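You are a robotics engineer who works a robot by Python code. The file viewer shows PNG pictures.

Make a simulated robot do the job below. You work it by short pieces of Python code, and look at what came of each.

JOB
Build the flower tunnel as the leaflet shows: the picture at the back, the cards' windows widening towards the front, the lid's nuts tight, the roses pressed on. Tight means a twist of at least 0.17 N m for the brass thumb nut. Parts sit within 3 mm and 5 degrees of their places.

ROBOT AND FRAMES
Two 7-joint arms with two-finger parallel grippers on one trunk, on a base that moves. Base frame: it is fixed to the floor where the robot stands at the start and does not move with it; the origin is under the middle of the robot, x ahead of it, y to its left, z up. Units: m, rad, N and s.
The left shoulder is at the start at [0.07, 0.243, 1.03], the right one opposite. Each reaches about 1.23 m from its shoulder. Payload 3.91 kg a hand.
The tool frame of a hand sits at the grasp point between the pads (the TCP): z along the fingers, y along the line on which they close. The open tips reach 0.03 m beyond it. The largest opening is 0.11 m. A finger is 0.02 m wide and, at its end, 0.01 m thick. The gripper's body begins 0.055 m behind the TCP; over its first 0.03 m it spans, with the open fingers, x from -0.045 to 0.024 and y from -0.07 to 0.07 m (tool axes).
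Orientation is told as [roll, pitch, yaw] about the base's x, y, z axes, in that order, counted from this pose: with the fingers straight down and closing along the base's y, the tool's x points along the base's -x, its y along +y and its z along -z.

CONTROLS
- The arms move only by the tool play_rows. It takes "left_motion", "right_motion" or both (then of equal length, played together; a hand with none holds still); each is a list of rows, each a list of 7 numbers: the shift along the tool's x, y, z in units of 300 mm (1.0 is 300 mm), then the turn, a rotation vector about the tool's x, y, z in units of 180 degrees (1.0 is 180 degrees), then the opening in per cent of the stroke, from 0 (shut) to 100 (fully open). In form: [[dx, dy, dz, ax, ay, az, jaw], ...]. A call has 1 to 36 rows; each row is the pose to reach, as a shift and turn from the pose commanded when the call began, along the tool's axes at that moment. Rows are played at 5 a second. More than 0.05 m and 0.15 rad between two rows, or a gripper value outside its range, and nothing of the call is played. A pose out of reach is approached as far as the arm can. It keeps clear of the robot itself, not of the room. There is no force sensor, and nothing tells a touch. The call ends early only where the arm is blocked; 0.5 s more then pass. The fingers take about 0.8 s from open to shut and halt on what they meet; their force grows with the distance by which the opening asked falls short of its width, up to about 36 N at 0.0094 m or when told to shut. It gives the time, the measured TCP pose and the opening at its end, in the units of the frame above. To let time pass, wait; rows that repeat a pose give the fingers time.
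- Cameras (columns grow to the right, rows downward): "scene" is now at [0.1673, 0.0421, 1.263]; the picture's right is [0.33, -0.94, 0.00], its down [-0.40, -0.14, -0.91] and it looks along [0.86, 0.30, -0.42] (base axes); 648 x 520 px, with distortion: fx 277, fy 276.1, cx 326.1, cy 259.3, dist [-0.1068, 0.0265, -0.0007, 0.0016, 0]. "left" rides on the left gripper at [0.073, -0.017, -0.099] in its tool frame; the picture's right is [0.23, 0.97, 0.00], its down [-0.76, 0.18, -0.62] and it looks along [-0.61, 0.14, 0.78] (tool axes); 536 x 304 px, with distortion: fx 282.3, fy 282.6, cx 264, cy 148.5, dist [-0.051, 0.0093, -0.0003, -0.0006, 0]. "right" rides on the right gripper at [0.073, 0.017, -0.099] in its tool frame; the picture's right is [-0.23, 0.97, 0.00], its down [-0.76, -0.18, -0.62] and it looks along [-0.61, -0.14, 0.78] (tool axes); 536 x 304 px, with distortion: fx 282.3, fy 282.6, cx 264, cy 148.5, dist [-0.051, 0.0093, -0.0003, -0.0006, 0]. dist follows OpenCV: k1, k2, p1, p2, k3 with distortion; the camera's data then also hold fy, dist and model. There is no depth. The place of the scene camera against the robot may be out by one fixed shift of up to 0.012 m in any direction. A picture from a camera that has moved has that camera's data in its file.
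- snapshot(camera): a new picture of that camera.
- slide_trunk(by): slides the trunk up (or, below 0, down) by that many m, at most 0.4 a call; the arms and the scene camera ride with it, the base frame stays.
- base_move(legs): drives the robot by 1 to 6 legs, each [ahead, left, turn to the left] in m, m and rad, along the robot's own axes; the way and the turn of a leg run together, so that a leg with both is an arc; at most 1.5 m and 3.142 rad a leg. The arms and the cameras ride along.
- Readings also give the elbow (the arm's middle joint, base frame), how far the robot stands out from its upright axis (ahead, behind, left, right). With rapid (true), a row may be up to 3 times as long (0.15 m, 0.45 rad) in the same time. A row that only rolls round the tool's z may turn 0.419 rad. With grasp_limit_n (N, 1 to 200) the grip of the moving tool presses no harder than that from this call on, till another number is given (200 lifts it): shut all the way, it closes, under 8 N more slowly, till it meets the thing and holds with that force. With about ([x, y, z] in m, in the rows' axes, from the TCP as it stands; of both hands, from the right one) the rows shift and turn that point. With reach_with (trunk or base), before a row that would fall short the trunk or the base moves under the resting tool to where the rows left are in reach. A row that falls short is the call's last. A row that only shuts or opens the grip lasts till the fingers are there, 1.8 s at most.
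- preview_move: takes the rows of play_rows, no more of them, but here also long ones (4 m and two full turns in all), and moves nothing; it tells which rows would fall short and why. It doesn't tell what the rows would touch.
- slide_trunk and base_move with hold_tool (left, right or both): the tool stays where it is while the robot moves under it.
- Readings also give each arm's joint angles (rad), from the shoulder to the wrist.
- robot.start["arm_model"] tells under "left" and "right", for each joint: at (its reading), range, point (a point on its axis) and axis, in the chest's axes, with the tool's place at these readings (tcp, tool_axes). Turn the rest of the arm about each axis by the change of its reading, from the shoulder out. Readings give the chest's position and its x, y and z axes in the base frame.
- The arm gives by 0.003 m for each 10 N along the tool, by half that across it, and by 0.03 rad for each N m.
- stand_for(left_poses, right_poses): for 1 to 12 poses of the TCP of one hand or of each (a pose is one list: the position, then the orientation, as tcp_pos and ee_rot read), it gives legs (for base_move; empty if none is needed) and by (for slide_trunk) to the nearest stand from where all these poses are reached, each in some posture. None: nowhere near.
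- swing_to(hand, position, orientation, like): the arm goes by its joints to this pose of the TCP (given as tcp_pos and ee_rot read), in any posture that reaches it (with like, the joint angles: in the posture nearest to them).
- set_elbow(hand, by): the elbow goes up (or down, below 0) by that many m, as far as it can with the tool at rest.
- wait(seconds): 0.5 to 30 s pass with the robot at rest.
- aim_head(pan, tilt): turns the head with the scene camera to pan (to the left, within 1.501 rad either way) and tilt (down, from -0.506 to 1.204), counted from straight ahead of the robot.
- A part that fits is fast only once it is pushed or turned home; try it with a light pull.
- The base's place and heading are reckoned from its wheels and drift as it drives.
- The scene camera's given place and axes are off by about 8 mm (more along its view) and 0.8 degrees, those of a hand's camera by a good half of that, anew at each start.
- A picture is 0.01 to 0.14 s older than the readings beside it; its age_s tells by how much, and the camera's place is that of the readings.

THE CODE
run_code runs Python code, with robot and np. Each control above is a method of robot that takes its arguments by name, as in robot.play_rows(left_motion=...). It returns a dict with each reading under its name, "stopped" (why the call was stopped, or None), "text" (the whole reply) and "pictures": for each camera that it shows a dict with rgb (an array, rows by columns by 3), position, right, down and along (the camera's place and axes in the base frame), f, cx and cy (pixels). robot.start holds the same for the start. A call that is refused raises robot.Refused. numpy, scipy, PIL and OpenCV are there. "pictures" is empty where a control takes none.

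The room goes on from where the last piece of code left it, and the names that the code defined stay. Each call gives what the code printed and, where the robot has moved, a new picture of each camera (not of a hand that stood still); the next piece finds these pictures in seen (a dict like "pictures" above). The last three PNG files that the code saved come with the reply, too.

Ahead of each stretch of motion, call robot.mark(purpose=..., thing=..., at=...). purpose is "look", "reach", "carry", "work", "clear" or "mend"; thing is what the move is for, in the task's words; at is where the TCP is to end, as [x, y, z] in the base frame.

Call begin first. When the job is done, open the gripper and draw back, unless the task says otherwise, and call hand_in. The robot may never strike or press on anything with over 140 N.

Request:
begin()

```text
The code runs in /workdir/runs/start0.
time_s: 0.0
left_tcp_pos: [0.5965, 0.6089, 1.1468]
left_ee_rot: [0.0, 0.001, 0.0]
left_finger_gap: 0.11
left_joint angles: [2.365, 1.389, -1.847, 1.806, 1.831, -2.021, 0.456]
left_elbow: [0.169, 0.7673, 1.1154]
right_tcp_pos: [0.7814, -0.0159, 1.1465]
right_ee_rot: [-0.001, 0.001, 0.0]
right_finger_gap: 0.1099
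right_joint angles: [1.726, 0.407, -1.187, 1.541, -1.433, 2.012, -1.948]
right_elbow: [0.5723, -0.4256, 1.1239]
trunk travel left (down, up): [-0.475, 0.465]
robot x, y, heading: [-0.0015, 0.0001, -0.006]
stands out: [0.842, 0.27, 0.853, 0.515]
chest position: [0.0087, 0.0051, 1.0298]
chest axes: [[1.0, 0.0, -0.0087], [0.0, 1.0, -0.0037], [0.0087, 0.0037, 1.0]]
head pan, tilt: [0.339, 0.424]
at 0 s; pictures: scene, right, left
```

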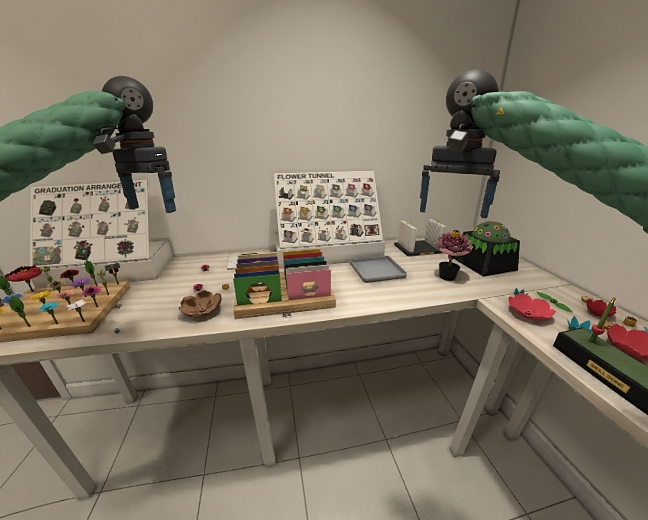

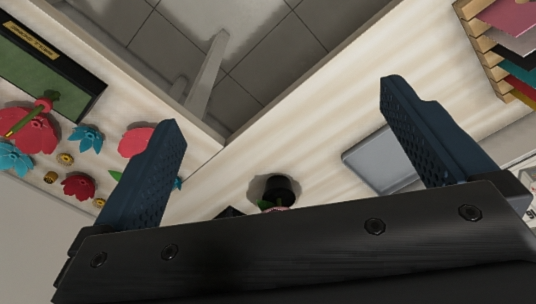

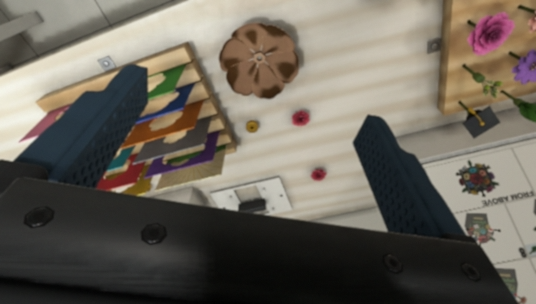

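```python
import numpy as np, cv2
from PIL import Image
print(robot.start.keys())
for k,v in robot.start['pictures'].items():
    print(k, {a:(b if a!='rgb' else b.shape) for a,b in v.items()})
print(robot.start['arm_model'])
def crop(p,x0,y0,x1,y1,s,name):
    im=p['rgb'] if isinstance(p,dict) else p
    c=im[y0:y1,x0:x1]
    c=cv2.resize(c,None,fx=s,fy=s,interpolation=cv2.INTER_CUBIC)
    Image.fromarray(c).save(name)
P0=robot.start['pictures']
crop(P0['scene'],265,160,395,260,9,'a.png')
crop(P0['scene'],160,220,470,340,5,'b.png')
crop(P0['left'],0,0,536,304,3,'c.png')
```

```text
dict_keys(['stopped', 'text', 'time_s', 'left_tcp_pos', 'left_ee_rot', 'left_finger_gap', 'left_joint angles', 'left_elbow', 'right_tcp_pos', 'right_ee_rot', 'right_finger_gap', 'right_joint angles', 'right_elbow', 'trunk travel left (down, up)', 'robot x, y, heading', 'stands out', 'chest position', 'chest axes', 'head pan, tilt', 'pictures', 'arm_model'])
scene {'position': array([0.1673, 0.0421, 1.263 ]), 'right': array([ 3.321e-01, -9.433e-01,  6.000e-04]), 'down': array([-0.3967, -0.1403, -0.9071]), 'along': array([ 0.8558,  0.301 , -0.4208]), 'f': 277.0, 'cx': 326.1, 'cy': 259.3, 'fy': 276.1, 'dist': array([-0.1068,  0.0265, -0.0007,  0.0016,  0.    ]), 'model': 'radial', 'age_s': 0.027, 'rgb': (520, 648, 3)}
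right {'position': array([7.0680e-01, 1.1000e-03, 1.2457e+00]), 'right': array([ 0.2284,  0.9736, -0.0015]), 'down': array([ 0.7622, -0.1778,  0.6225]), 'along': array([ 0.6058, -0.1433, -0.7826]), 'f': 282.3, 'cx': 264.0, 'cy': 148.5, 'fy': 282.6, 'dist': array([-0.051 ,  0.0093, -0.0003, -0.0006,  0.    ]), 'model': 'radial', 'age_s': 0.056, 'rgb': (304, 536, 3)}
left {'position': array([0.5233, 0.5895, 1.2455]), 'right': array([-0.2269,  0.9739, -0.002 ]), 'down': array([0.761 , 0.1786, 0.6238]), 'along': array([ 0.6078,  0.14  , -0.7817]), 'f': 282.3, 'cx': 264.0, 'cy': 148.5, 'fy': 282.6, 'dist': array([-0.051 ,  0.0093, -0.0003, -0.0006,  0.    ]), 'model': 'radial', 'age_s': 0.043, 'rgb': (304, 536, 3)}
{'left': {'at': [2.36457, 1.38963, -1.84726, 1.80607, 1.83137, -2.02057, 0.45605], 'range': [[-1.15192, 2.96706], [-0.40143, 2.56563], [-2.56563, 2.56563], [0.03491, 2.51327], [-2.86234, 2.86234], [-2.00713, 2.00713], [-3.00197, 3.00197]], 'point': [[0.0611, 0.1521, 0.0018], [0.0611, 0.2387, 0.0022], [0.0814, 0.3982, 0.0238], [0.1605, 0.7639, 0.0923], [0.3004, 0.7341, 0.1725], [0.5724, 0.5985, 0.3237], [0.5733, 0.5989, 0.2688]], 'axis': [[0.0, -1.0, -0.0037], [-0.719, -0.0026, 0.695], [-0.1251, -0.9832, -0.1331], [0.505, 0.0524, -0.8615], [-0.8013, 0.3994, -0.4454], [-0.4401, -0.8979, -0.0135], [-0.0166, -0.0069, 0.9998]], 'slides': [False, False, False, False, False, False, False], 'tcp': [0.5755, 0.5998, 0.1338], 'tool_axes': [[-0.9999, -0.0002, -0.0166], [-0.0003, 1.0, 0.0069], [0.0166, 0.0069, -0.9998]]}, 'right': {'at': [1.72683, 0.40684, -1.18595, 1.54182, -1.43292, 2.01219, -1.94814], 'range': [[-1.15192, 2.96706], [-0.40143, 2.56563], [-2.56563, 2.56563], [0.03491, 2.51327], [-2.86234, 2.86234], [-2.00713, 2.00713], [-3.00197, 3.00197]], 'point': [[0.0611,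 -0.1597, 0.0007], [0.0611, -0.2463, 0.0004], [0.2081, -0.3106, 0.0246], [0.5622, -0.4291, 0.0971], [0.6476, -0.3108, 0.1721], [0.7584, -0.0264, 0.3206], [0.7593, -0.0261, 0.2656]], 'axis': [[0.0, -1.0, -0.0037], [0.1639, 0.0036, -0.9865], [0.9059, -0.3963, 0.1491], [-0.2985, -0.348, 0.8887], [0.3263, 0.8378, 0.4376], [-0.9294, 0.3688, -0.013], [0.0164, 0.006, -0.9998]], 'slides': [False, False, False, False, False, False, False], 'tcp': [0.7615, -0.0253, 0.1307], 'tool_axes': [[-0.9999, 0.0004, -0.0164], [0.0003, 1.0, 0.0061], [0.0164, 0.006, -0.9998]]}}
at 0 s; pictures: a.png, b.png, c.png
```

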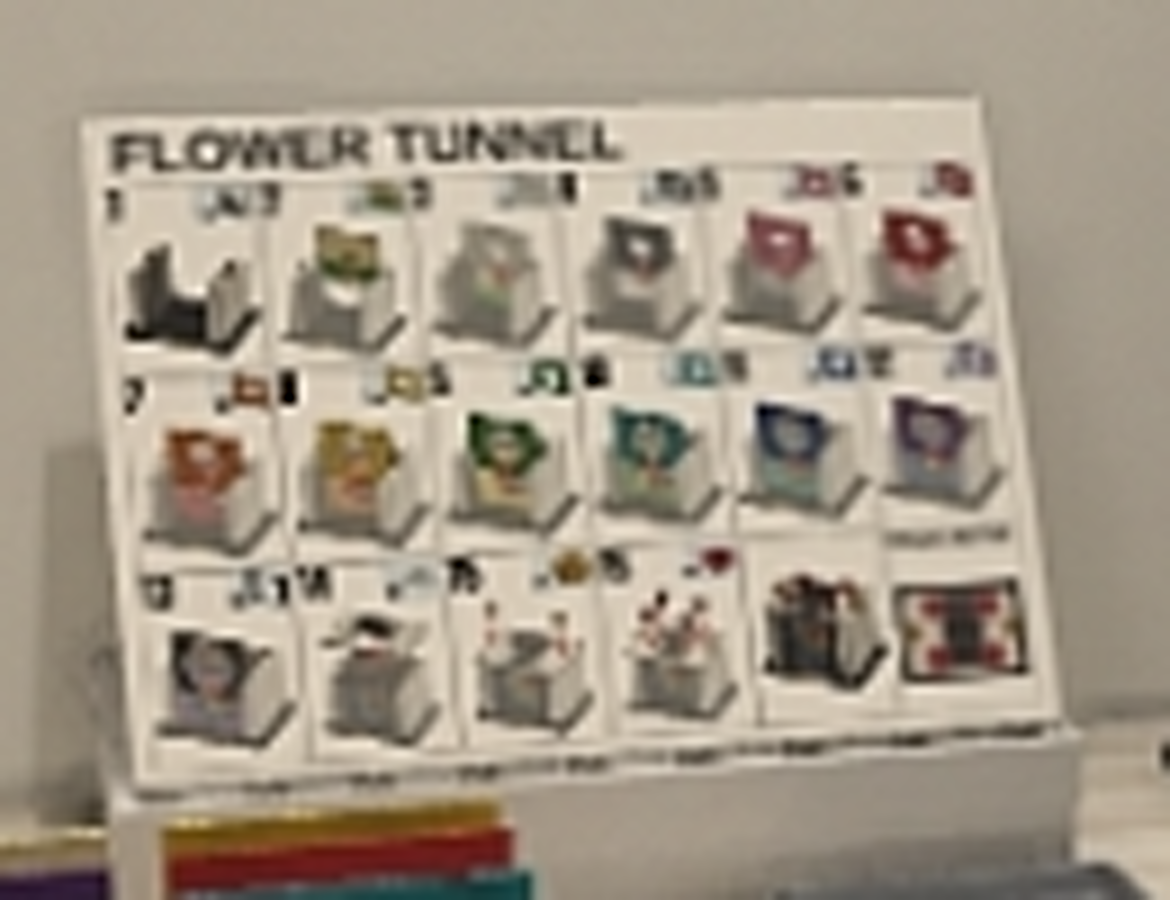

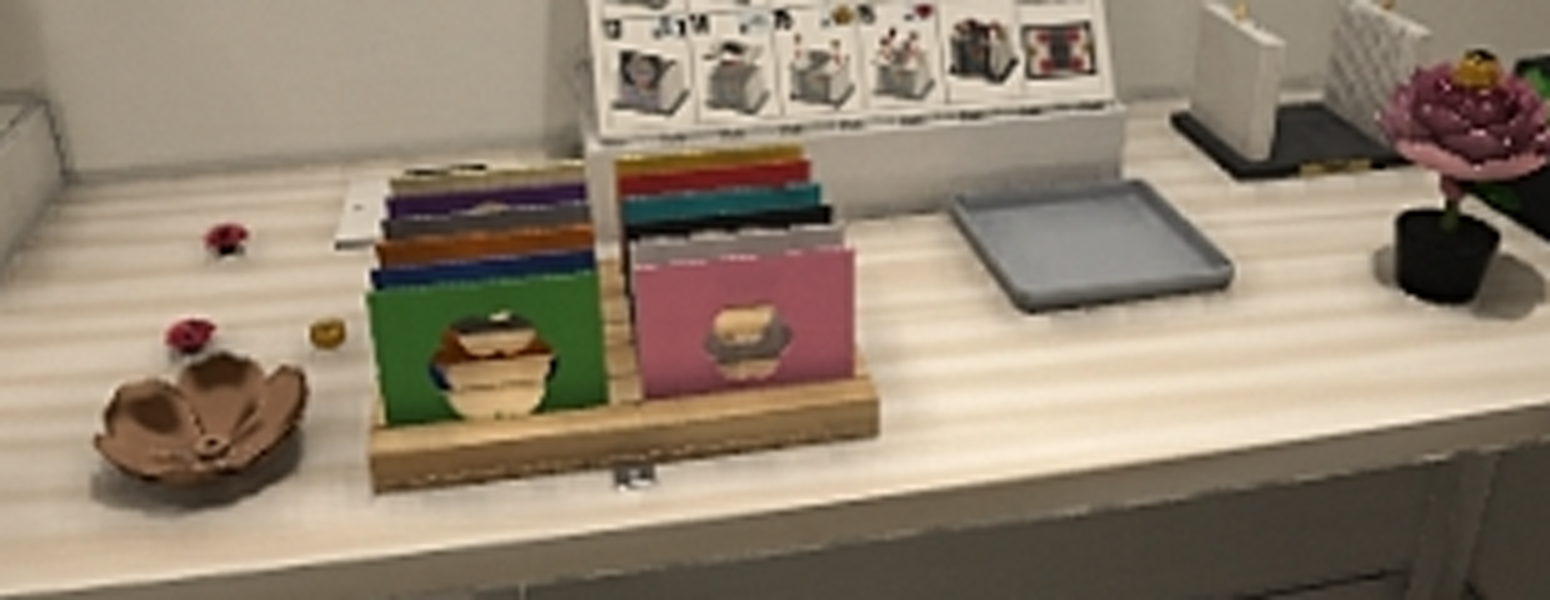

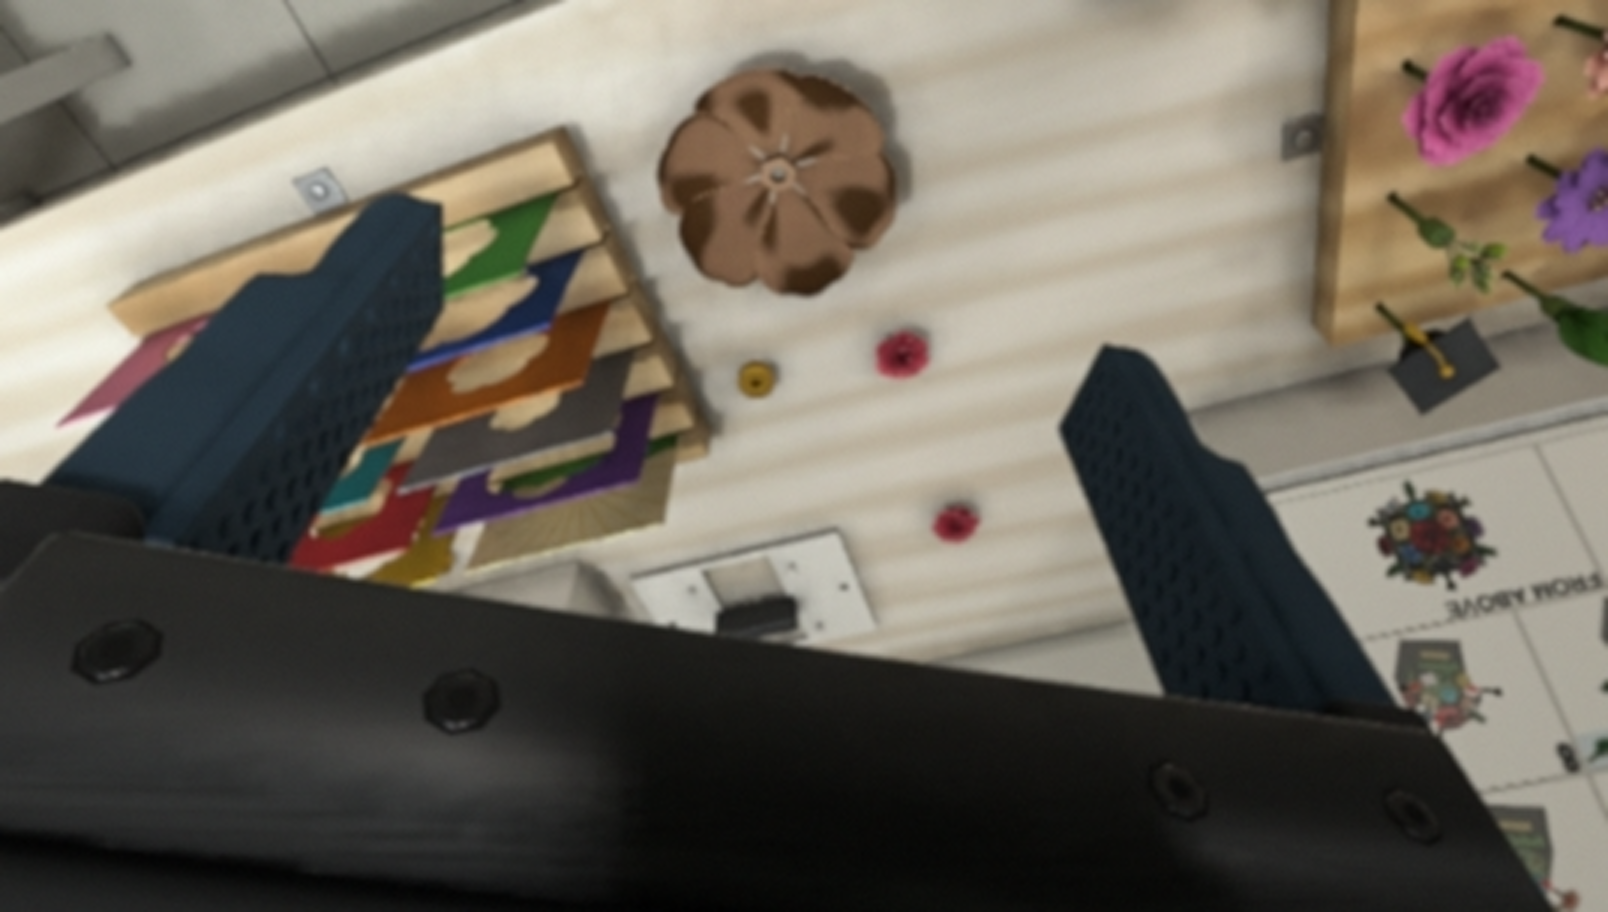

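```python
from scipy.spatial.transform import Rotation as Rot
def K(p): return np.array([[p['f'],0,p['cx']],[0,p.get('fy',p['f']),p['cy']],[0,0,1.]])
def Rc(p):
    R=np.array([p['right'],p['down'],p['along']]).T
    u,s,vt=np.linalg.svd(R); return u@vt
def ray(p,uv):
    n=cv2.undistortPointsIter(np.array([[uv]],float),K(p),np.array(p['dist'],float),None,None,(3,100,1e-9))[0,0]
    d=Rc(p)@np.array([n[0],n[1],1.]); return np.array(p['position'],float),d/np.linalg.norm(d)
def onz(p,uv,z):
    o,d=ray(p,uv); return o+d*(z-o[2])/d[2]
def proj(p,X):
    X=np.atleast_2d(np.array(X,float)); Xc=(X-p['position'])@Rc(p)
    uv,_=cv2.projectPoints(Xc,np.zeros(3),np.zeros(3),K(p),np.array(p['dist'],float)); return uv[:,0]
def tri(obs):
    A=np.zeros((3,3));b=np.zeros(3)
    rs=[ray(p,uv) for p,uv in obs]
    for o,d in rs:
        M=np.eye(3)-np.outer(d,d);A+=M;b+=M@o
    X=np.linalg.solve(A,b)
    return X,[float(np.linalg.norm(np.cross(X-o,d))) for o,d in rs]
np.set_printoptions(precision=4,suppress=True,linewidth=160)
S,L,R_=P0['scene'],P0['left'],P0['right']
print('nut',tri([(S,(225.4,286.5)),(L,(252,126.5))]))
print('rose1',tri([(S,(198,287)),(L,(301,118))]))
print('rose2',tri([(S,(205.3,267.6)),(L,(318.7,174))]))
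print('bracket',tri([(S,(286.6,315)),(L,(106,63.3))]))
crop(S,380,200,540,310,9,'a.png')
crop(R_,0,0,536,304,3,'b.png')
crop(S,480,270,648,420,7,'c.png')
```

```text
nut (array([0.8272, 0.6395, 0.7826]), [0.006851225014124135, 0.0068512250141242416])
rose1 (array([0.7875, 0.7272, 0.7829]), [0.005826985121617531, 0.005826985121617696])
rose2 (array([0.9201, 0.8114, 0.7824]), [0.005959363097436375, 0.005959363097436256])
bracket (array([0.7584, 0.3683, 0.7788]), [0.006599803272100214, 0.0065998032721002195])
at 0 s; pictures: a.png, b.png, c.png
```

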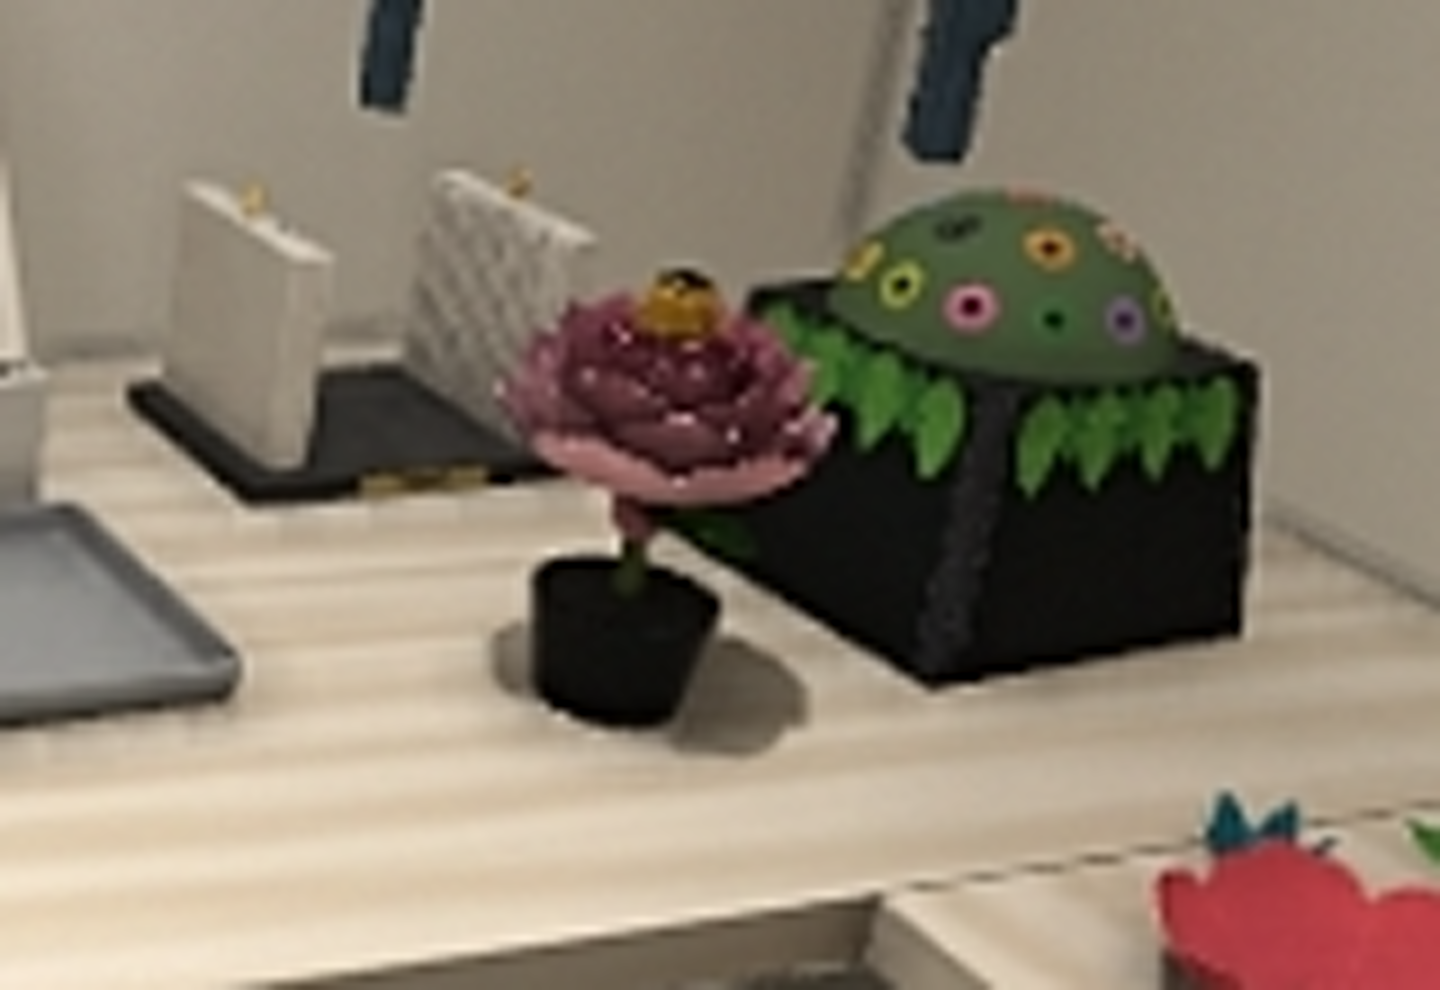

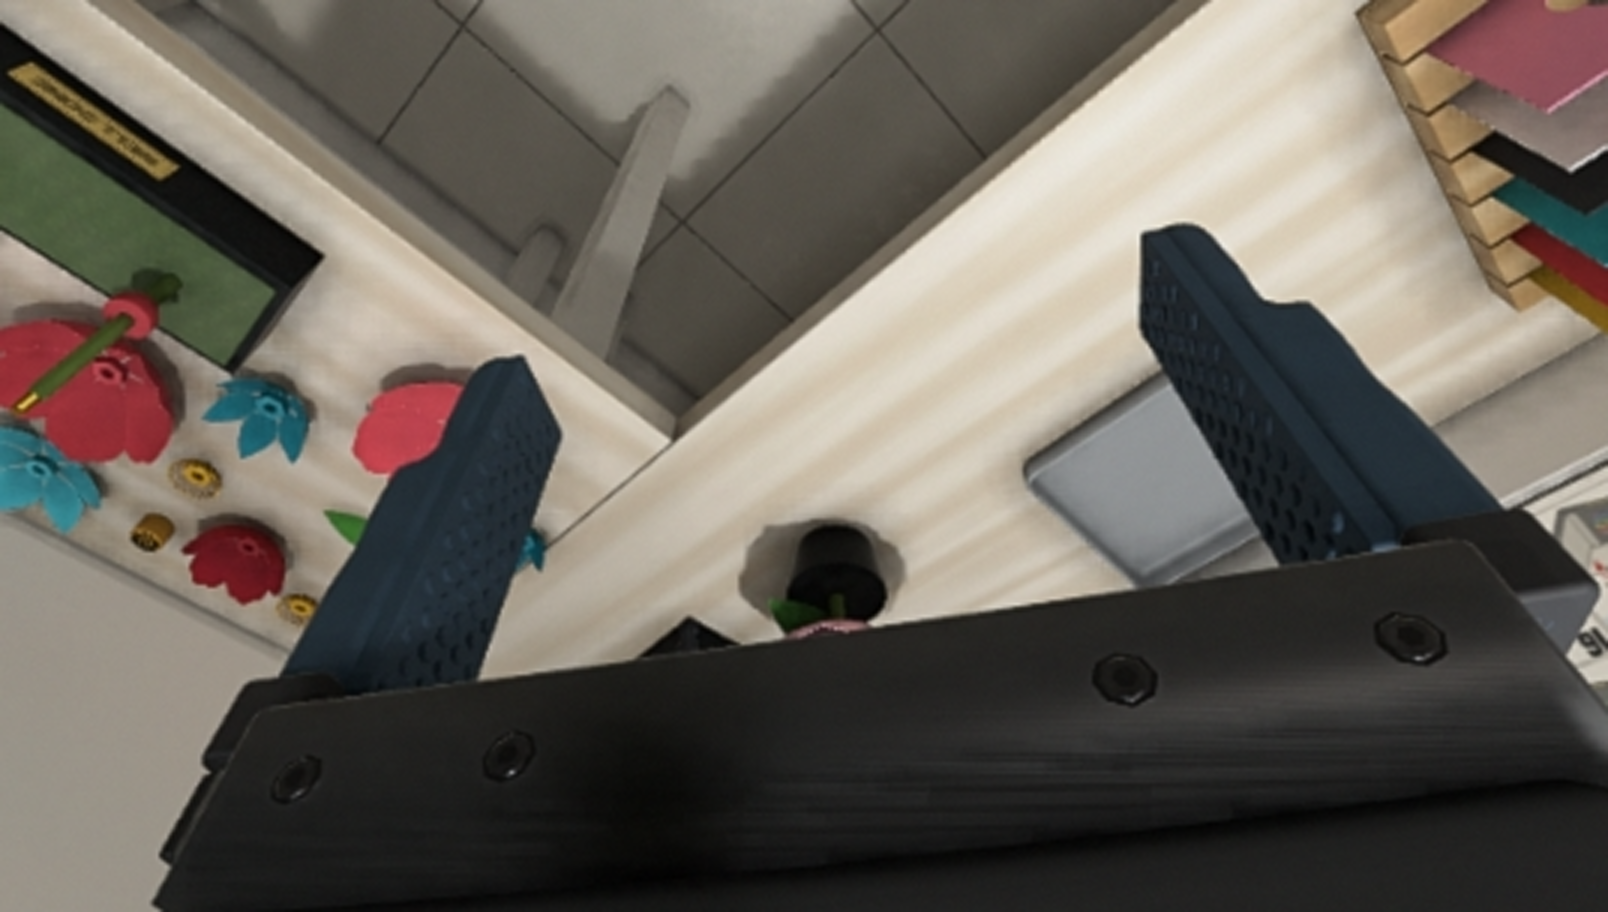

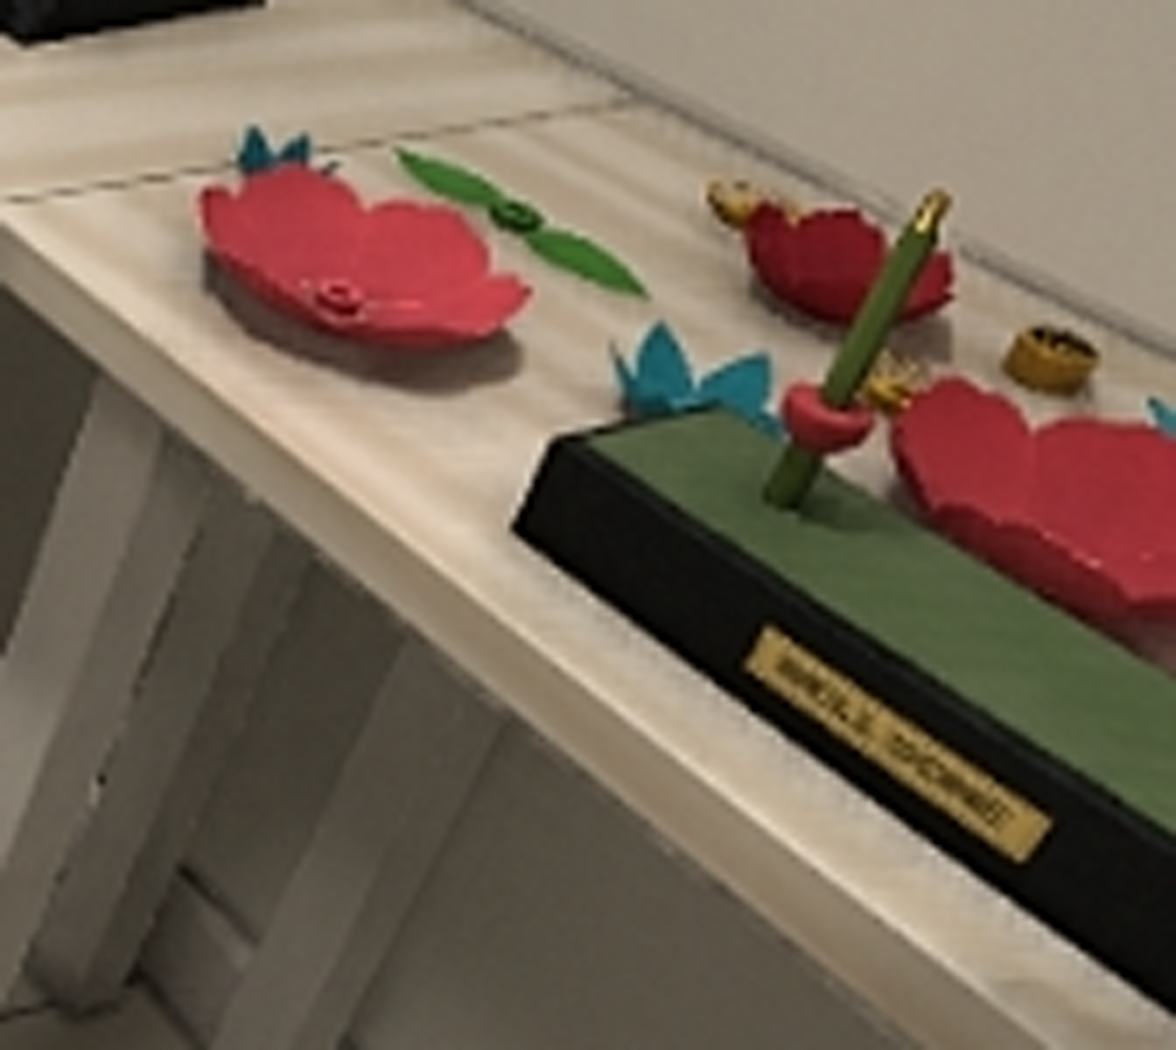

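```python
zt=0.775
pts={'edgeL':(0,356),'edgeM':(240,333),'edgeR':(477,300),'sideedge':(648,432),'backL':(175,255),'backR':(520,259),
'rackFL':(235,318),'rackFR':(335.5,307),'frameFL':(407.8,256),'frameBL':(394.3,244.6),'frameFR':(441,253),'trayFL':(364.6,282),'trayFR':(406.6,276.6),
'standR':(384,255),'pot':(449,278),'boxcorner':(483.5,276.5),'boxR':(518,270.5),'lidFL':(227,269.5),'dish':(201,312)}
for k,v in pts.items(): print(k,onz(S,v,zt))
a=onz(S,pts['edgeL'],zt);b=onz(S,pts['edgeR'],zt);d=b-a;print(np.degrees(np.arctan2(d[1],d[0])))
# top view
def topview(p,z,x0,x1,y0,y1,res,ang=0,org=(0,0)):
    xs=np.arange(x1,x0,-res);ys=np.arange(y1,y0,-res)
    Y,X=np.meshgrid(ys,xs)
    c,s=np.cos(ang),np.sin(ang)
    W=np.stack([org[0]+c*X-s*Y,org[1]+s*X+c*Y,np.full_like(X,z)],-1).reshape(-1,3)
    uv=proj(p,W); Xc=(W-p['position'])@Rc(p)
    bad=(Xc[:,2]<=0.01)|(np.hypot(Xc[:,0],Xc[:,1])>1.9*Xc[:,2]); uv[bad]=-10
    uv=uv.reshape(X.shape+(2,)).astype(np.float32)
    return cv2.remap(p['rgb'],uv[...,0],uv[...,1],cv2.INTER_CUBIC)
Image.fromarray(topview(S,zt,0,1.8,-1.0,1.4,0.002)).save('a.png')
```

```text
edgeL [0.328  0.9792 0.775 ]
edgeM [0.6366 0.4527 0.775 ]
edgeR [ 1.0249 -0.1767  0.775 ]
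sideedge [ 0.6335 -0.4283  0.775 ]
backL [0.9766 1.045  0.775 ]
backR [ 1.4462 -0.4129  0.775 ]
rackFL [0.6878 0.5058 0.775 ]
rackFR [0.8412 0.2486 0.775 ]
frameFL [1.3098 0.0686 0.775 ]
frameBL [1.4253 0.1405 0.775 ]
frameFR [ 1.3946 -0.072   0.775 ]
trayFL [1.0235 0.1978 0.775 ]
trayFR [1.1147 0.0582 0.775 ]
standR [1.2857 0.1685 0.775 ]
pot [ 1.1553 -0.0946  0.775 ]
boxcorner [ 1.2114 -0.2241  0.775 ]
boxR [ 1.3146 -0.372   0.775 ]
lidFL [0.9395 0.7267 0.775 ]
dish [0.6751 0.6217 0.775 ]
-58.91376948911822
at 0 s; pictures: a.png
```

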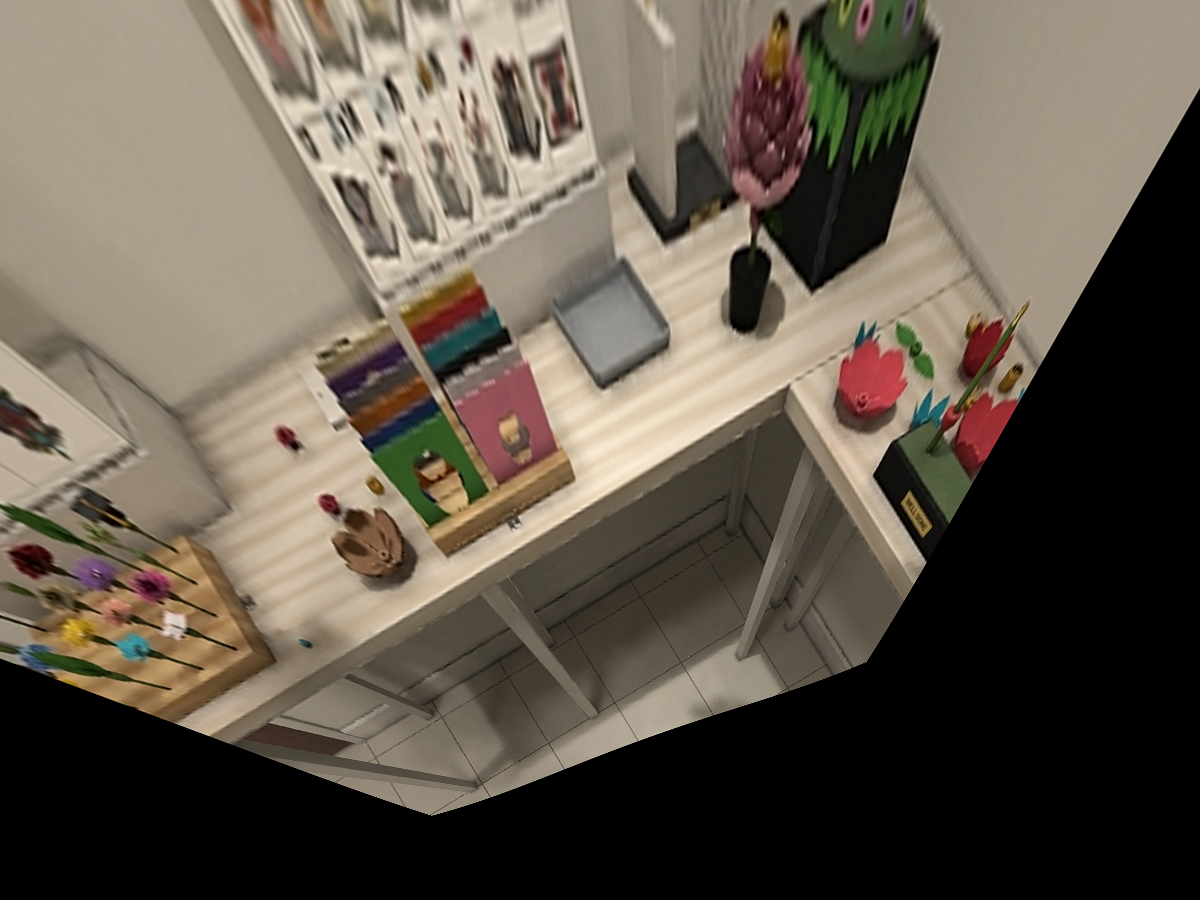

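```python
TH=np.radians(31.1)
def Rz(a): return Rot.from_euler('z',a).as_matrix()
def T2W(p): return Rz(TH)@np.array(p,float)
def W2T(p): return Rz(TH).T@np.array(p,float)
def onu(p,uv,u):
    o,d=ray(p,uv);o=W2T(o);d=W2T(d);return o+d*(u-o[0])/d[0]
def onv(p,uv,v):
    o,d=ray(p,uv);o=W2T(o);d=W2T(d);return o+d*(v-o[1])/d[1]
for k,v in pts.items(): print(k,W2T(onz(S,v,zt)))
bl=onu(S,(280,248),1.195);br=onu(S,(383,240),1.195);print(bl,br)
print(onv(S,(274,173),bl[1]),onv(S,(374,171),br[1]))
print('pot top',onu(S,(456,230),0.97),'dome',onu(S,(493,221),1.02),'frame wall',onu(S,(416.5,229),1.17))
print('card tops',onu(S,(234,278),0.88),onu(S,(280,274),0.88),onu(S,(287,272.5),0.88),onu(S,(331,269.5),0.88))
print('other leaflet',W2T(onz(S,(157,279),zt)),onu(S,(146,178),1.25))
print('stem',W2T(tri([(S,(614,298)),(R_,(6,136))])[0]))
print(robot.start['text'])
```

```text
edgeL [0.7866 0.669  0.775 ]
edgeM [0.7789 0.0588 0.775 ]
edgeR [ 0.7863 -0.6806  0.775 ]
sideedge [ 0.3212 -0.694   0.775 ]
backL [1.376  0.3904 0.775 ]
backR [ 1.0251 -1.1005  0.775 ]
rackFL [0.8502 0.0778 0.775 ]
rackFR [ 0.8487 -0.2216  0.775 ]
frameFL [ 1.157  -0.6178  0.775 ]
frameBL [ 1.293  -0.6159  0.775 ]
frameFR [ 1.1569 -0.782   0.775 ]
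trayFL [ 0.9785 -0.3593  0.775 ]
trayFR [ 0.9845 -0.5259  0.775 ]
standR [ 1.1879 -0.5198  0.775 ]
pot [ 0.9404 -0.6777  0.775 ]
boxcorner [ 0.9215 -0.8176  0.775 ]
boxR [ 0.9335 -0.9975  0.775 ]
lidFL [1.1798 0.137  0.775 ]
dish [0.8992 0.1837 0.775 ]
[ 1.195  -0.0769  0.8422] [ 1.195  -0.5118  0.8429]
[ 1.328  -0.0769  1.1164] [ 1.353  -0.5118  1.1102]
pot top [ 0.97   -0.6889  0.9527] dome [ 1.02   -0.8928  0.9609] frame wall [ 1.17   -0.6493  0.8921]
card tops [0.88   0.0665 0.8907] [ 0.88   -0.0632  0.8901] [ 0.88   -0.0835  0.8929] [ 0.88   -0.2136  0.8894]
other leaflet [1.1498 0.3952 0.775 ] [1.25   0.3845 1.1323]
stem [ 0.5089 -0.7914  0.9349]
time_s: 0.0
left_tcp_pos: [0.5965, 0.6089, 1.1468]
left_ee_rot: [0.0, 0.001, 0.0]
left_finger_gap: 0.11
left_joint angles: [2.365, 1.389, -1.847, 1.806, 1.831, -2.021, 0.456]
left_elbow: [0.169, 0.7673, 1.1154]
right_tcp_pos: [0.7814, -0.0159, 1.1465]
right_ee_rot: [-0.001, 0.001, 0.0]
right_finger_gap: 0.1099
right_joint angles: [1.726, 0.407, -1.187, 1.541, -1.433, 2.012, -1.948]
right_elbow: [0.5723, -0.4256, 1.1239]
trunk travel left (down, up): [-0.475, 0.465]
robot x, y, heading: [-0.0015, 0.0001, -0.006]
stands out: [0.842, 0.27, 0.853, 0.515]
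chest position: [0.0087, 0.0051, 1.0298]
chest axes: [[1.0, 0.0, -0.0087], [0.0, 1.0, -0.0037], [0.0087, 0.0037, 1.0]]
head pan, tilt: [0.339, 0.424]
at 0 s; pictures: none, as the robot has not moved
```

```python
def show(r,keys=('stopped','time_s','left_tcp_pos','left_ee_rot','left_finger_gap','right_tcp_pos','right_ee_rot','right_finger_gap','right_joint angles','right_elbow','left_joint angles','left_elbow','robot x, y, heading','chest position')):
    for k in keys:
        if k in r: print(k,r[k])
goal=T2W([0.43,-0.31,0])
x0,y0,h0=robot.start['robot x, y, heading']
th=TH-h0
dl=(Rz(-h0)@(goal-np.array([x0,y0,0])))[:2]
V=np.array([[np.sin(th)/th,-(1-np.cos(th))/th],[(1-np.cos(th))/th,np.sin(th)/th]])
al=np.linalg.solve(V,dl);print(al,th)
robot.mark(purpose='reach',thing='cards in the rack',at=[float(v) for v in T2W([1.21,-0.326,1.247])])
r=robot.slide_trunk(by=0.10)
r=robot.base_move(legs=[[float(al[0]),float(al[1]),float(th)]])
show(r)
r=robot.aim_head(pan=0.0,tilt=0.66)
print(r['text'])
last=r
```

```text
[ 0.5057 -0.1847] 0.5487973973702365
stopped None
time_s 7.0
left_tcp_pos [0.7087, 0.788, 1.2469]
left_ee_rot [-0.002, 0.001, 0.549]
left_finger_gap 0.11
right_tcp_pos [1.1925, 0.3522, 1.2461]
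right_ee_rot [-0.001, 0.002, 0.546]
right_finger_gap 0.1099
right_joint angles [1.726, 0.408, -1.185, 1.546, -1.431, 2.014, -1.944]
right_elbow [1.2273, -0.1087, 1.222]
left_joint angles [2.36, 1.393, -1.84, 1.81, 1.833, -2.023, 0.459]
left_elbow [0.2622, 0.7022, 1.2187]
robot x, y, heading [0.516, -0.0399, 0.55]
chest position [0.5232, -0.0331, 1.1298]
time_s: 8.2
left_tcp_pos: [0.7085, 0.7885, 1.2466]
left_ee_rot: [-0.002, 0.001, 0.549]
left_finger_gap: 0.11
left_joint angles: [2.358, 1.393, -1.84, 1.808, 1.831, -2.023, 0.457]
left_elbow: [0.2622, 0.7022, 1.2187]
right_tcp_pos: [1.1922, 0.3526, 1.246]
right_ee_rot: [-0.001, 0.002, 0.546]
right_finger_gap: 0.1099
right_joint angles: [1.726, 0.408, -1.185, 1.545, -1.433, 2.012, -1.946]
right_elbow: [1.2273, -0.1087, 1.222]
trunk travel left (down, up): [-0.576, 0.364]
robot x, y, heading: [0.5158, -0.04, 0.55]
stands out: [0.842, 0.27, 0.853, 0.515]
chest position: [0.5223, -0.0324, 1.1301]
chest axes: [[0.8538, 0.5205, -0.0087], [-0.5205, 0.8538, -0.0037], [0.0055, 0.0077, 1.0]]
head pan, tilt: [0.002, 0.658]
at 8 s; pictures: scene, right, left
```

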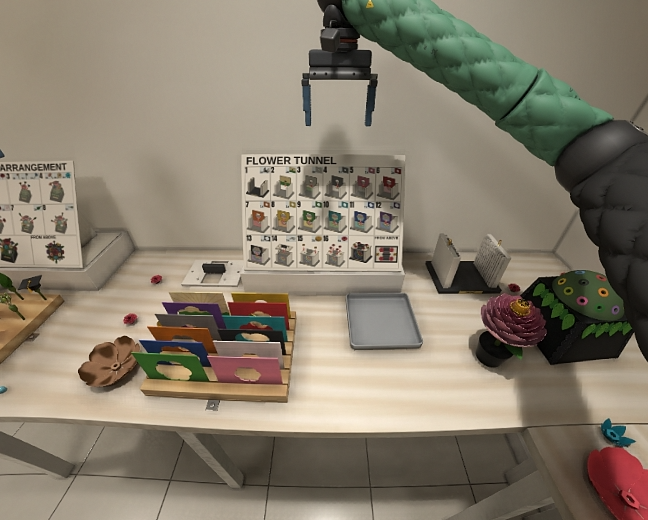

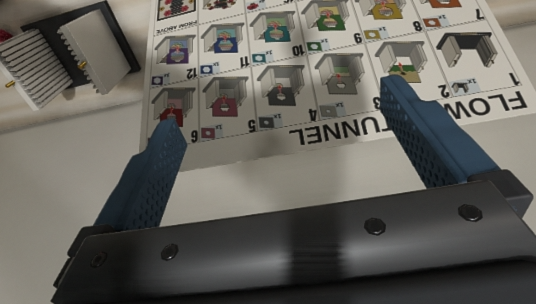

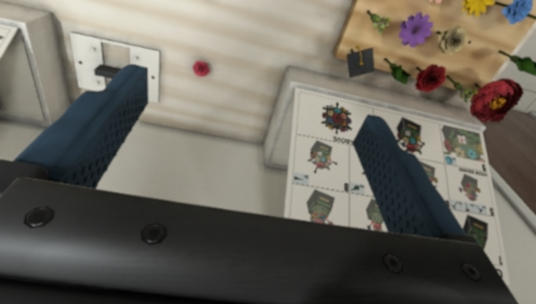

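```python
P1=dict(seen); S1=P1['scene']
crop(S1,236,148,412,280,8,'a.png')
crop(np.ascontiguousarray(P1['right']['rgb'][::-1,::-1]),0,120,400,304,4,'b.png')
crop(S1,415,220,560,375,8,'c.png')
```

```text
at 8 s; pictures: a.png, b.png, c.png
```

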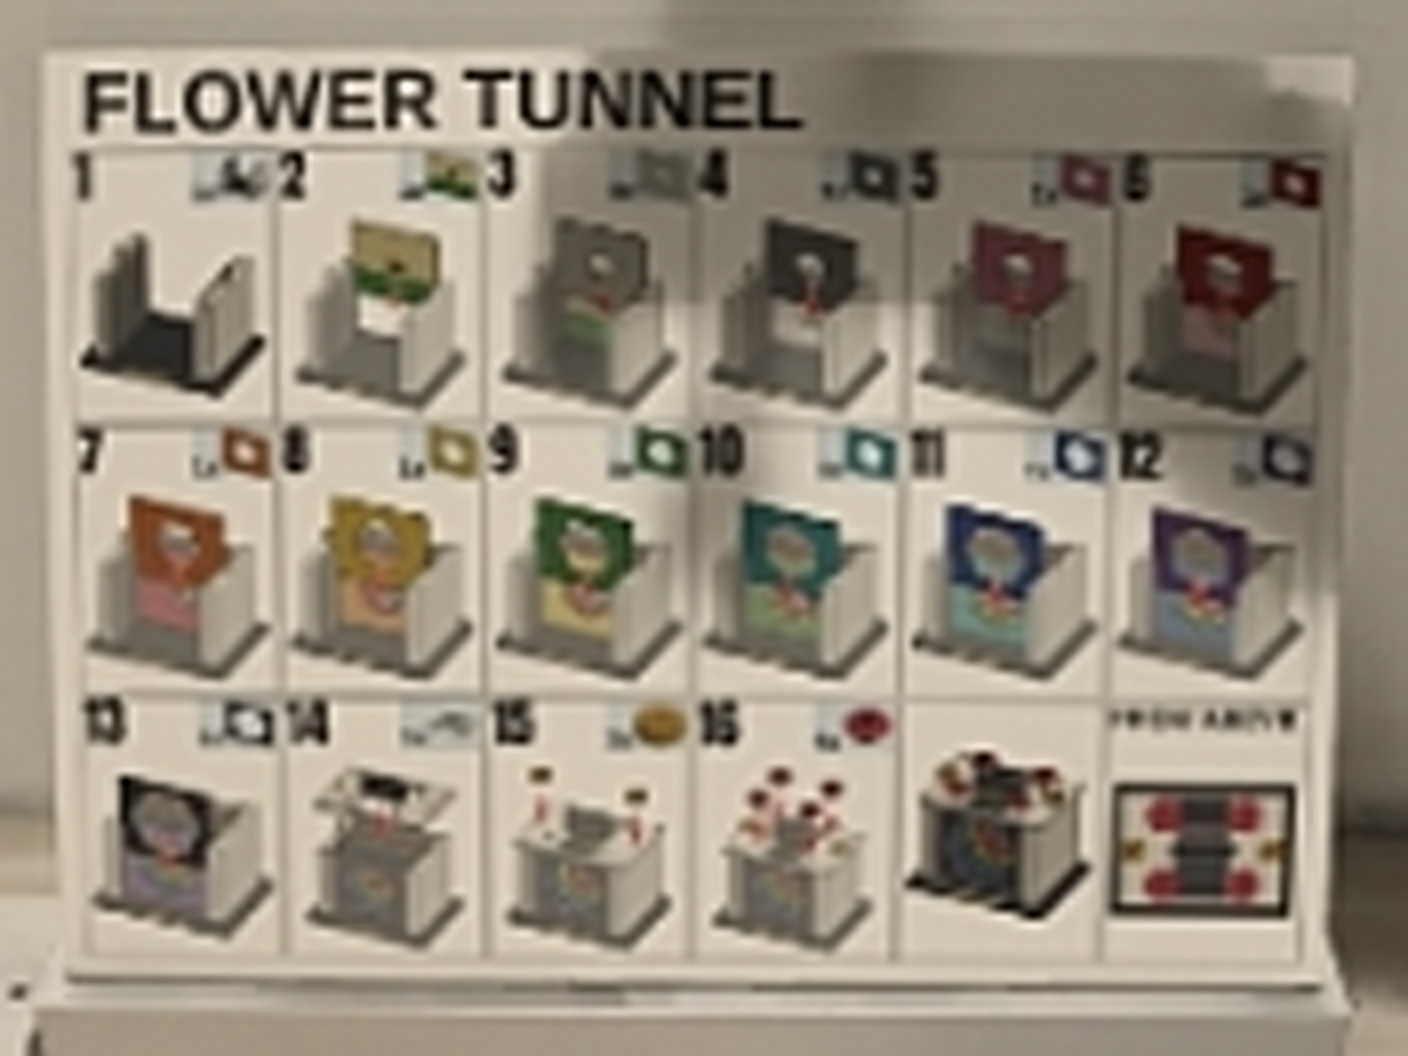

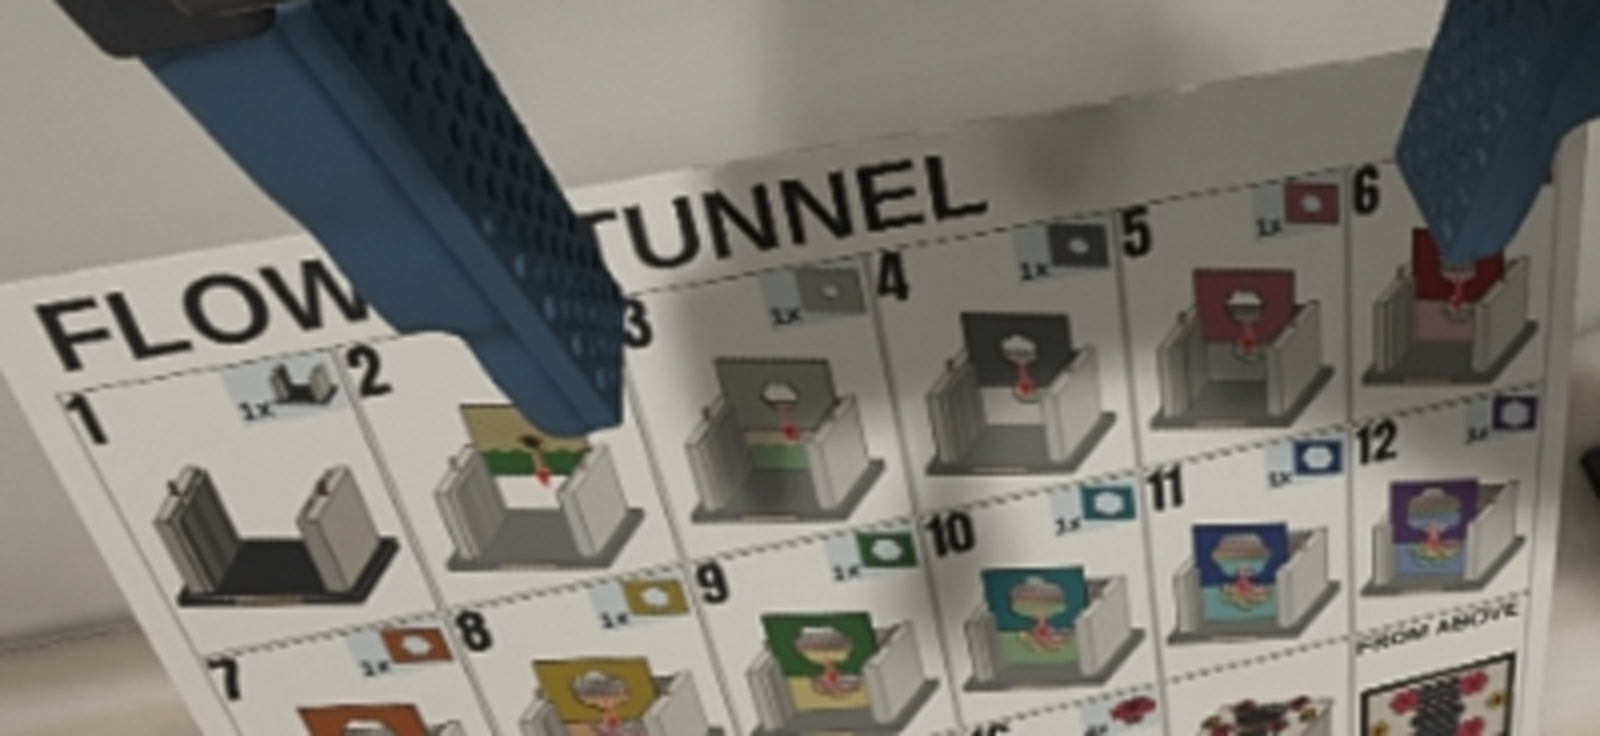

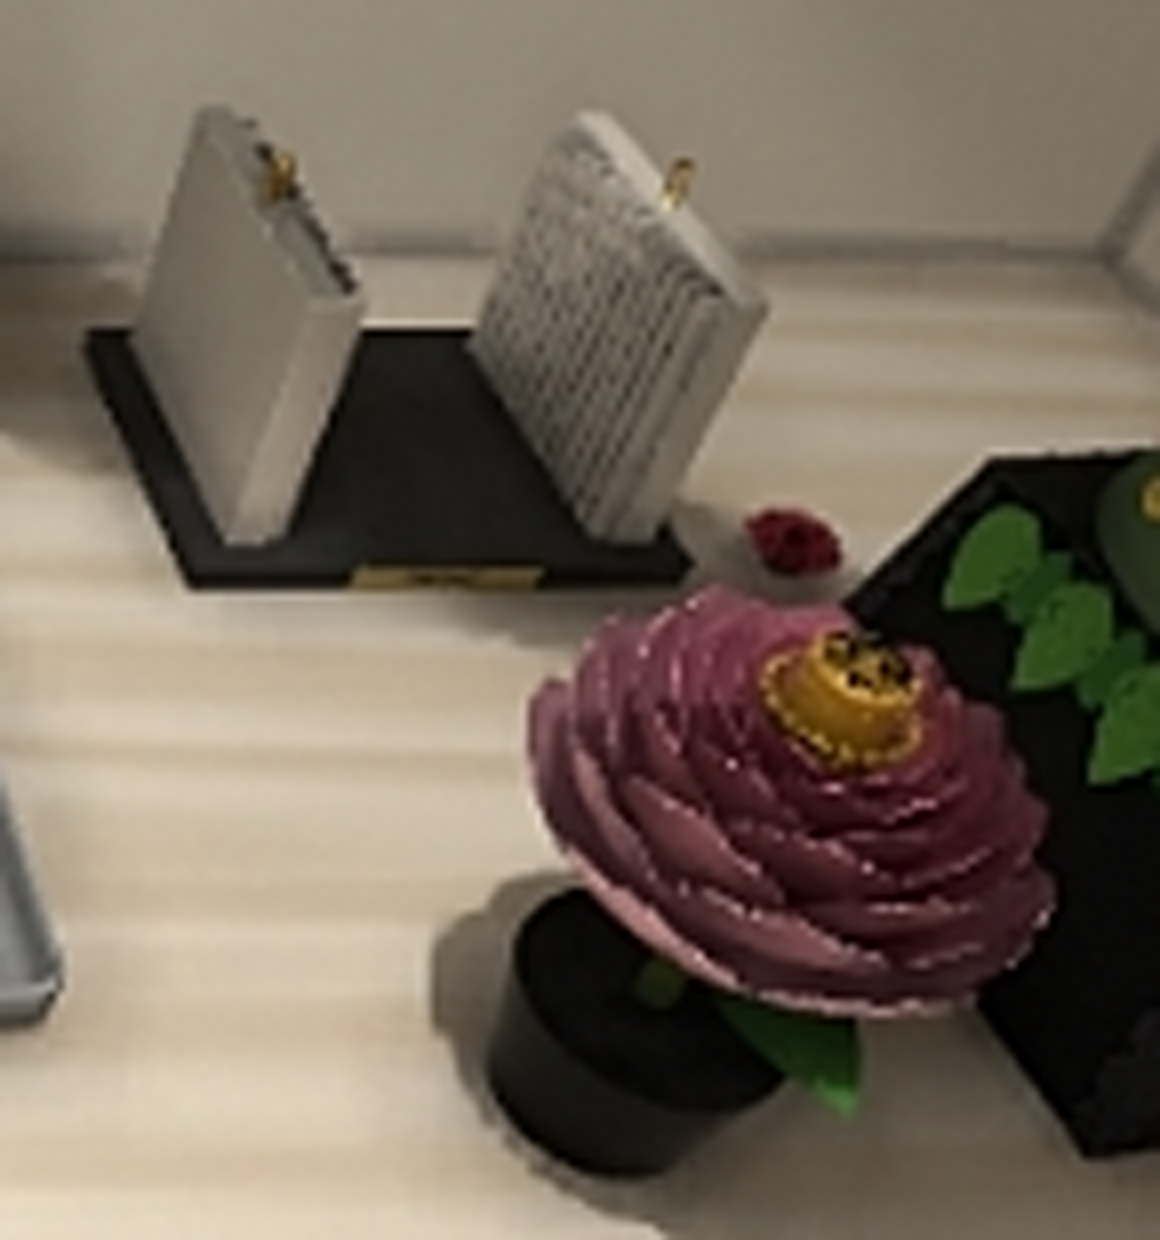

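```python
crop(S1,110,250,310,420,7,'a.png')
crop(P1['right'],0,0,160,130,9,'b.png')
crop(P1['left'],50,10,230,130,8,'c.png')
```

```text
at 8 s; pictures: a.png, b.png, c.png
```

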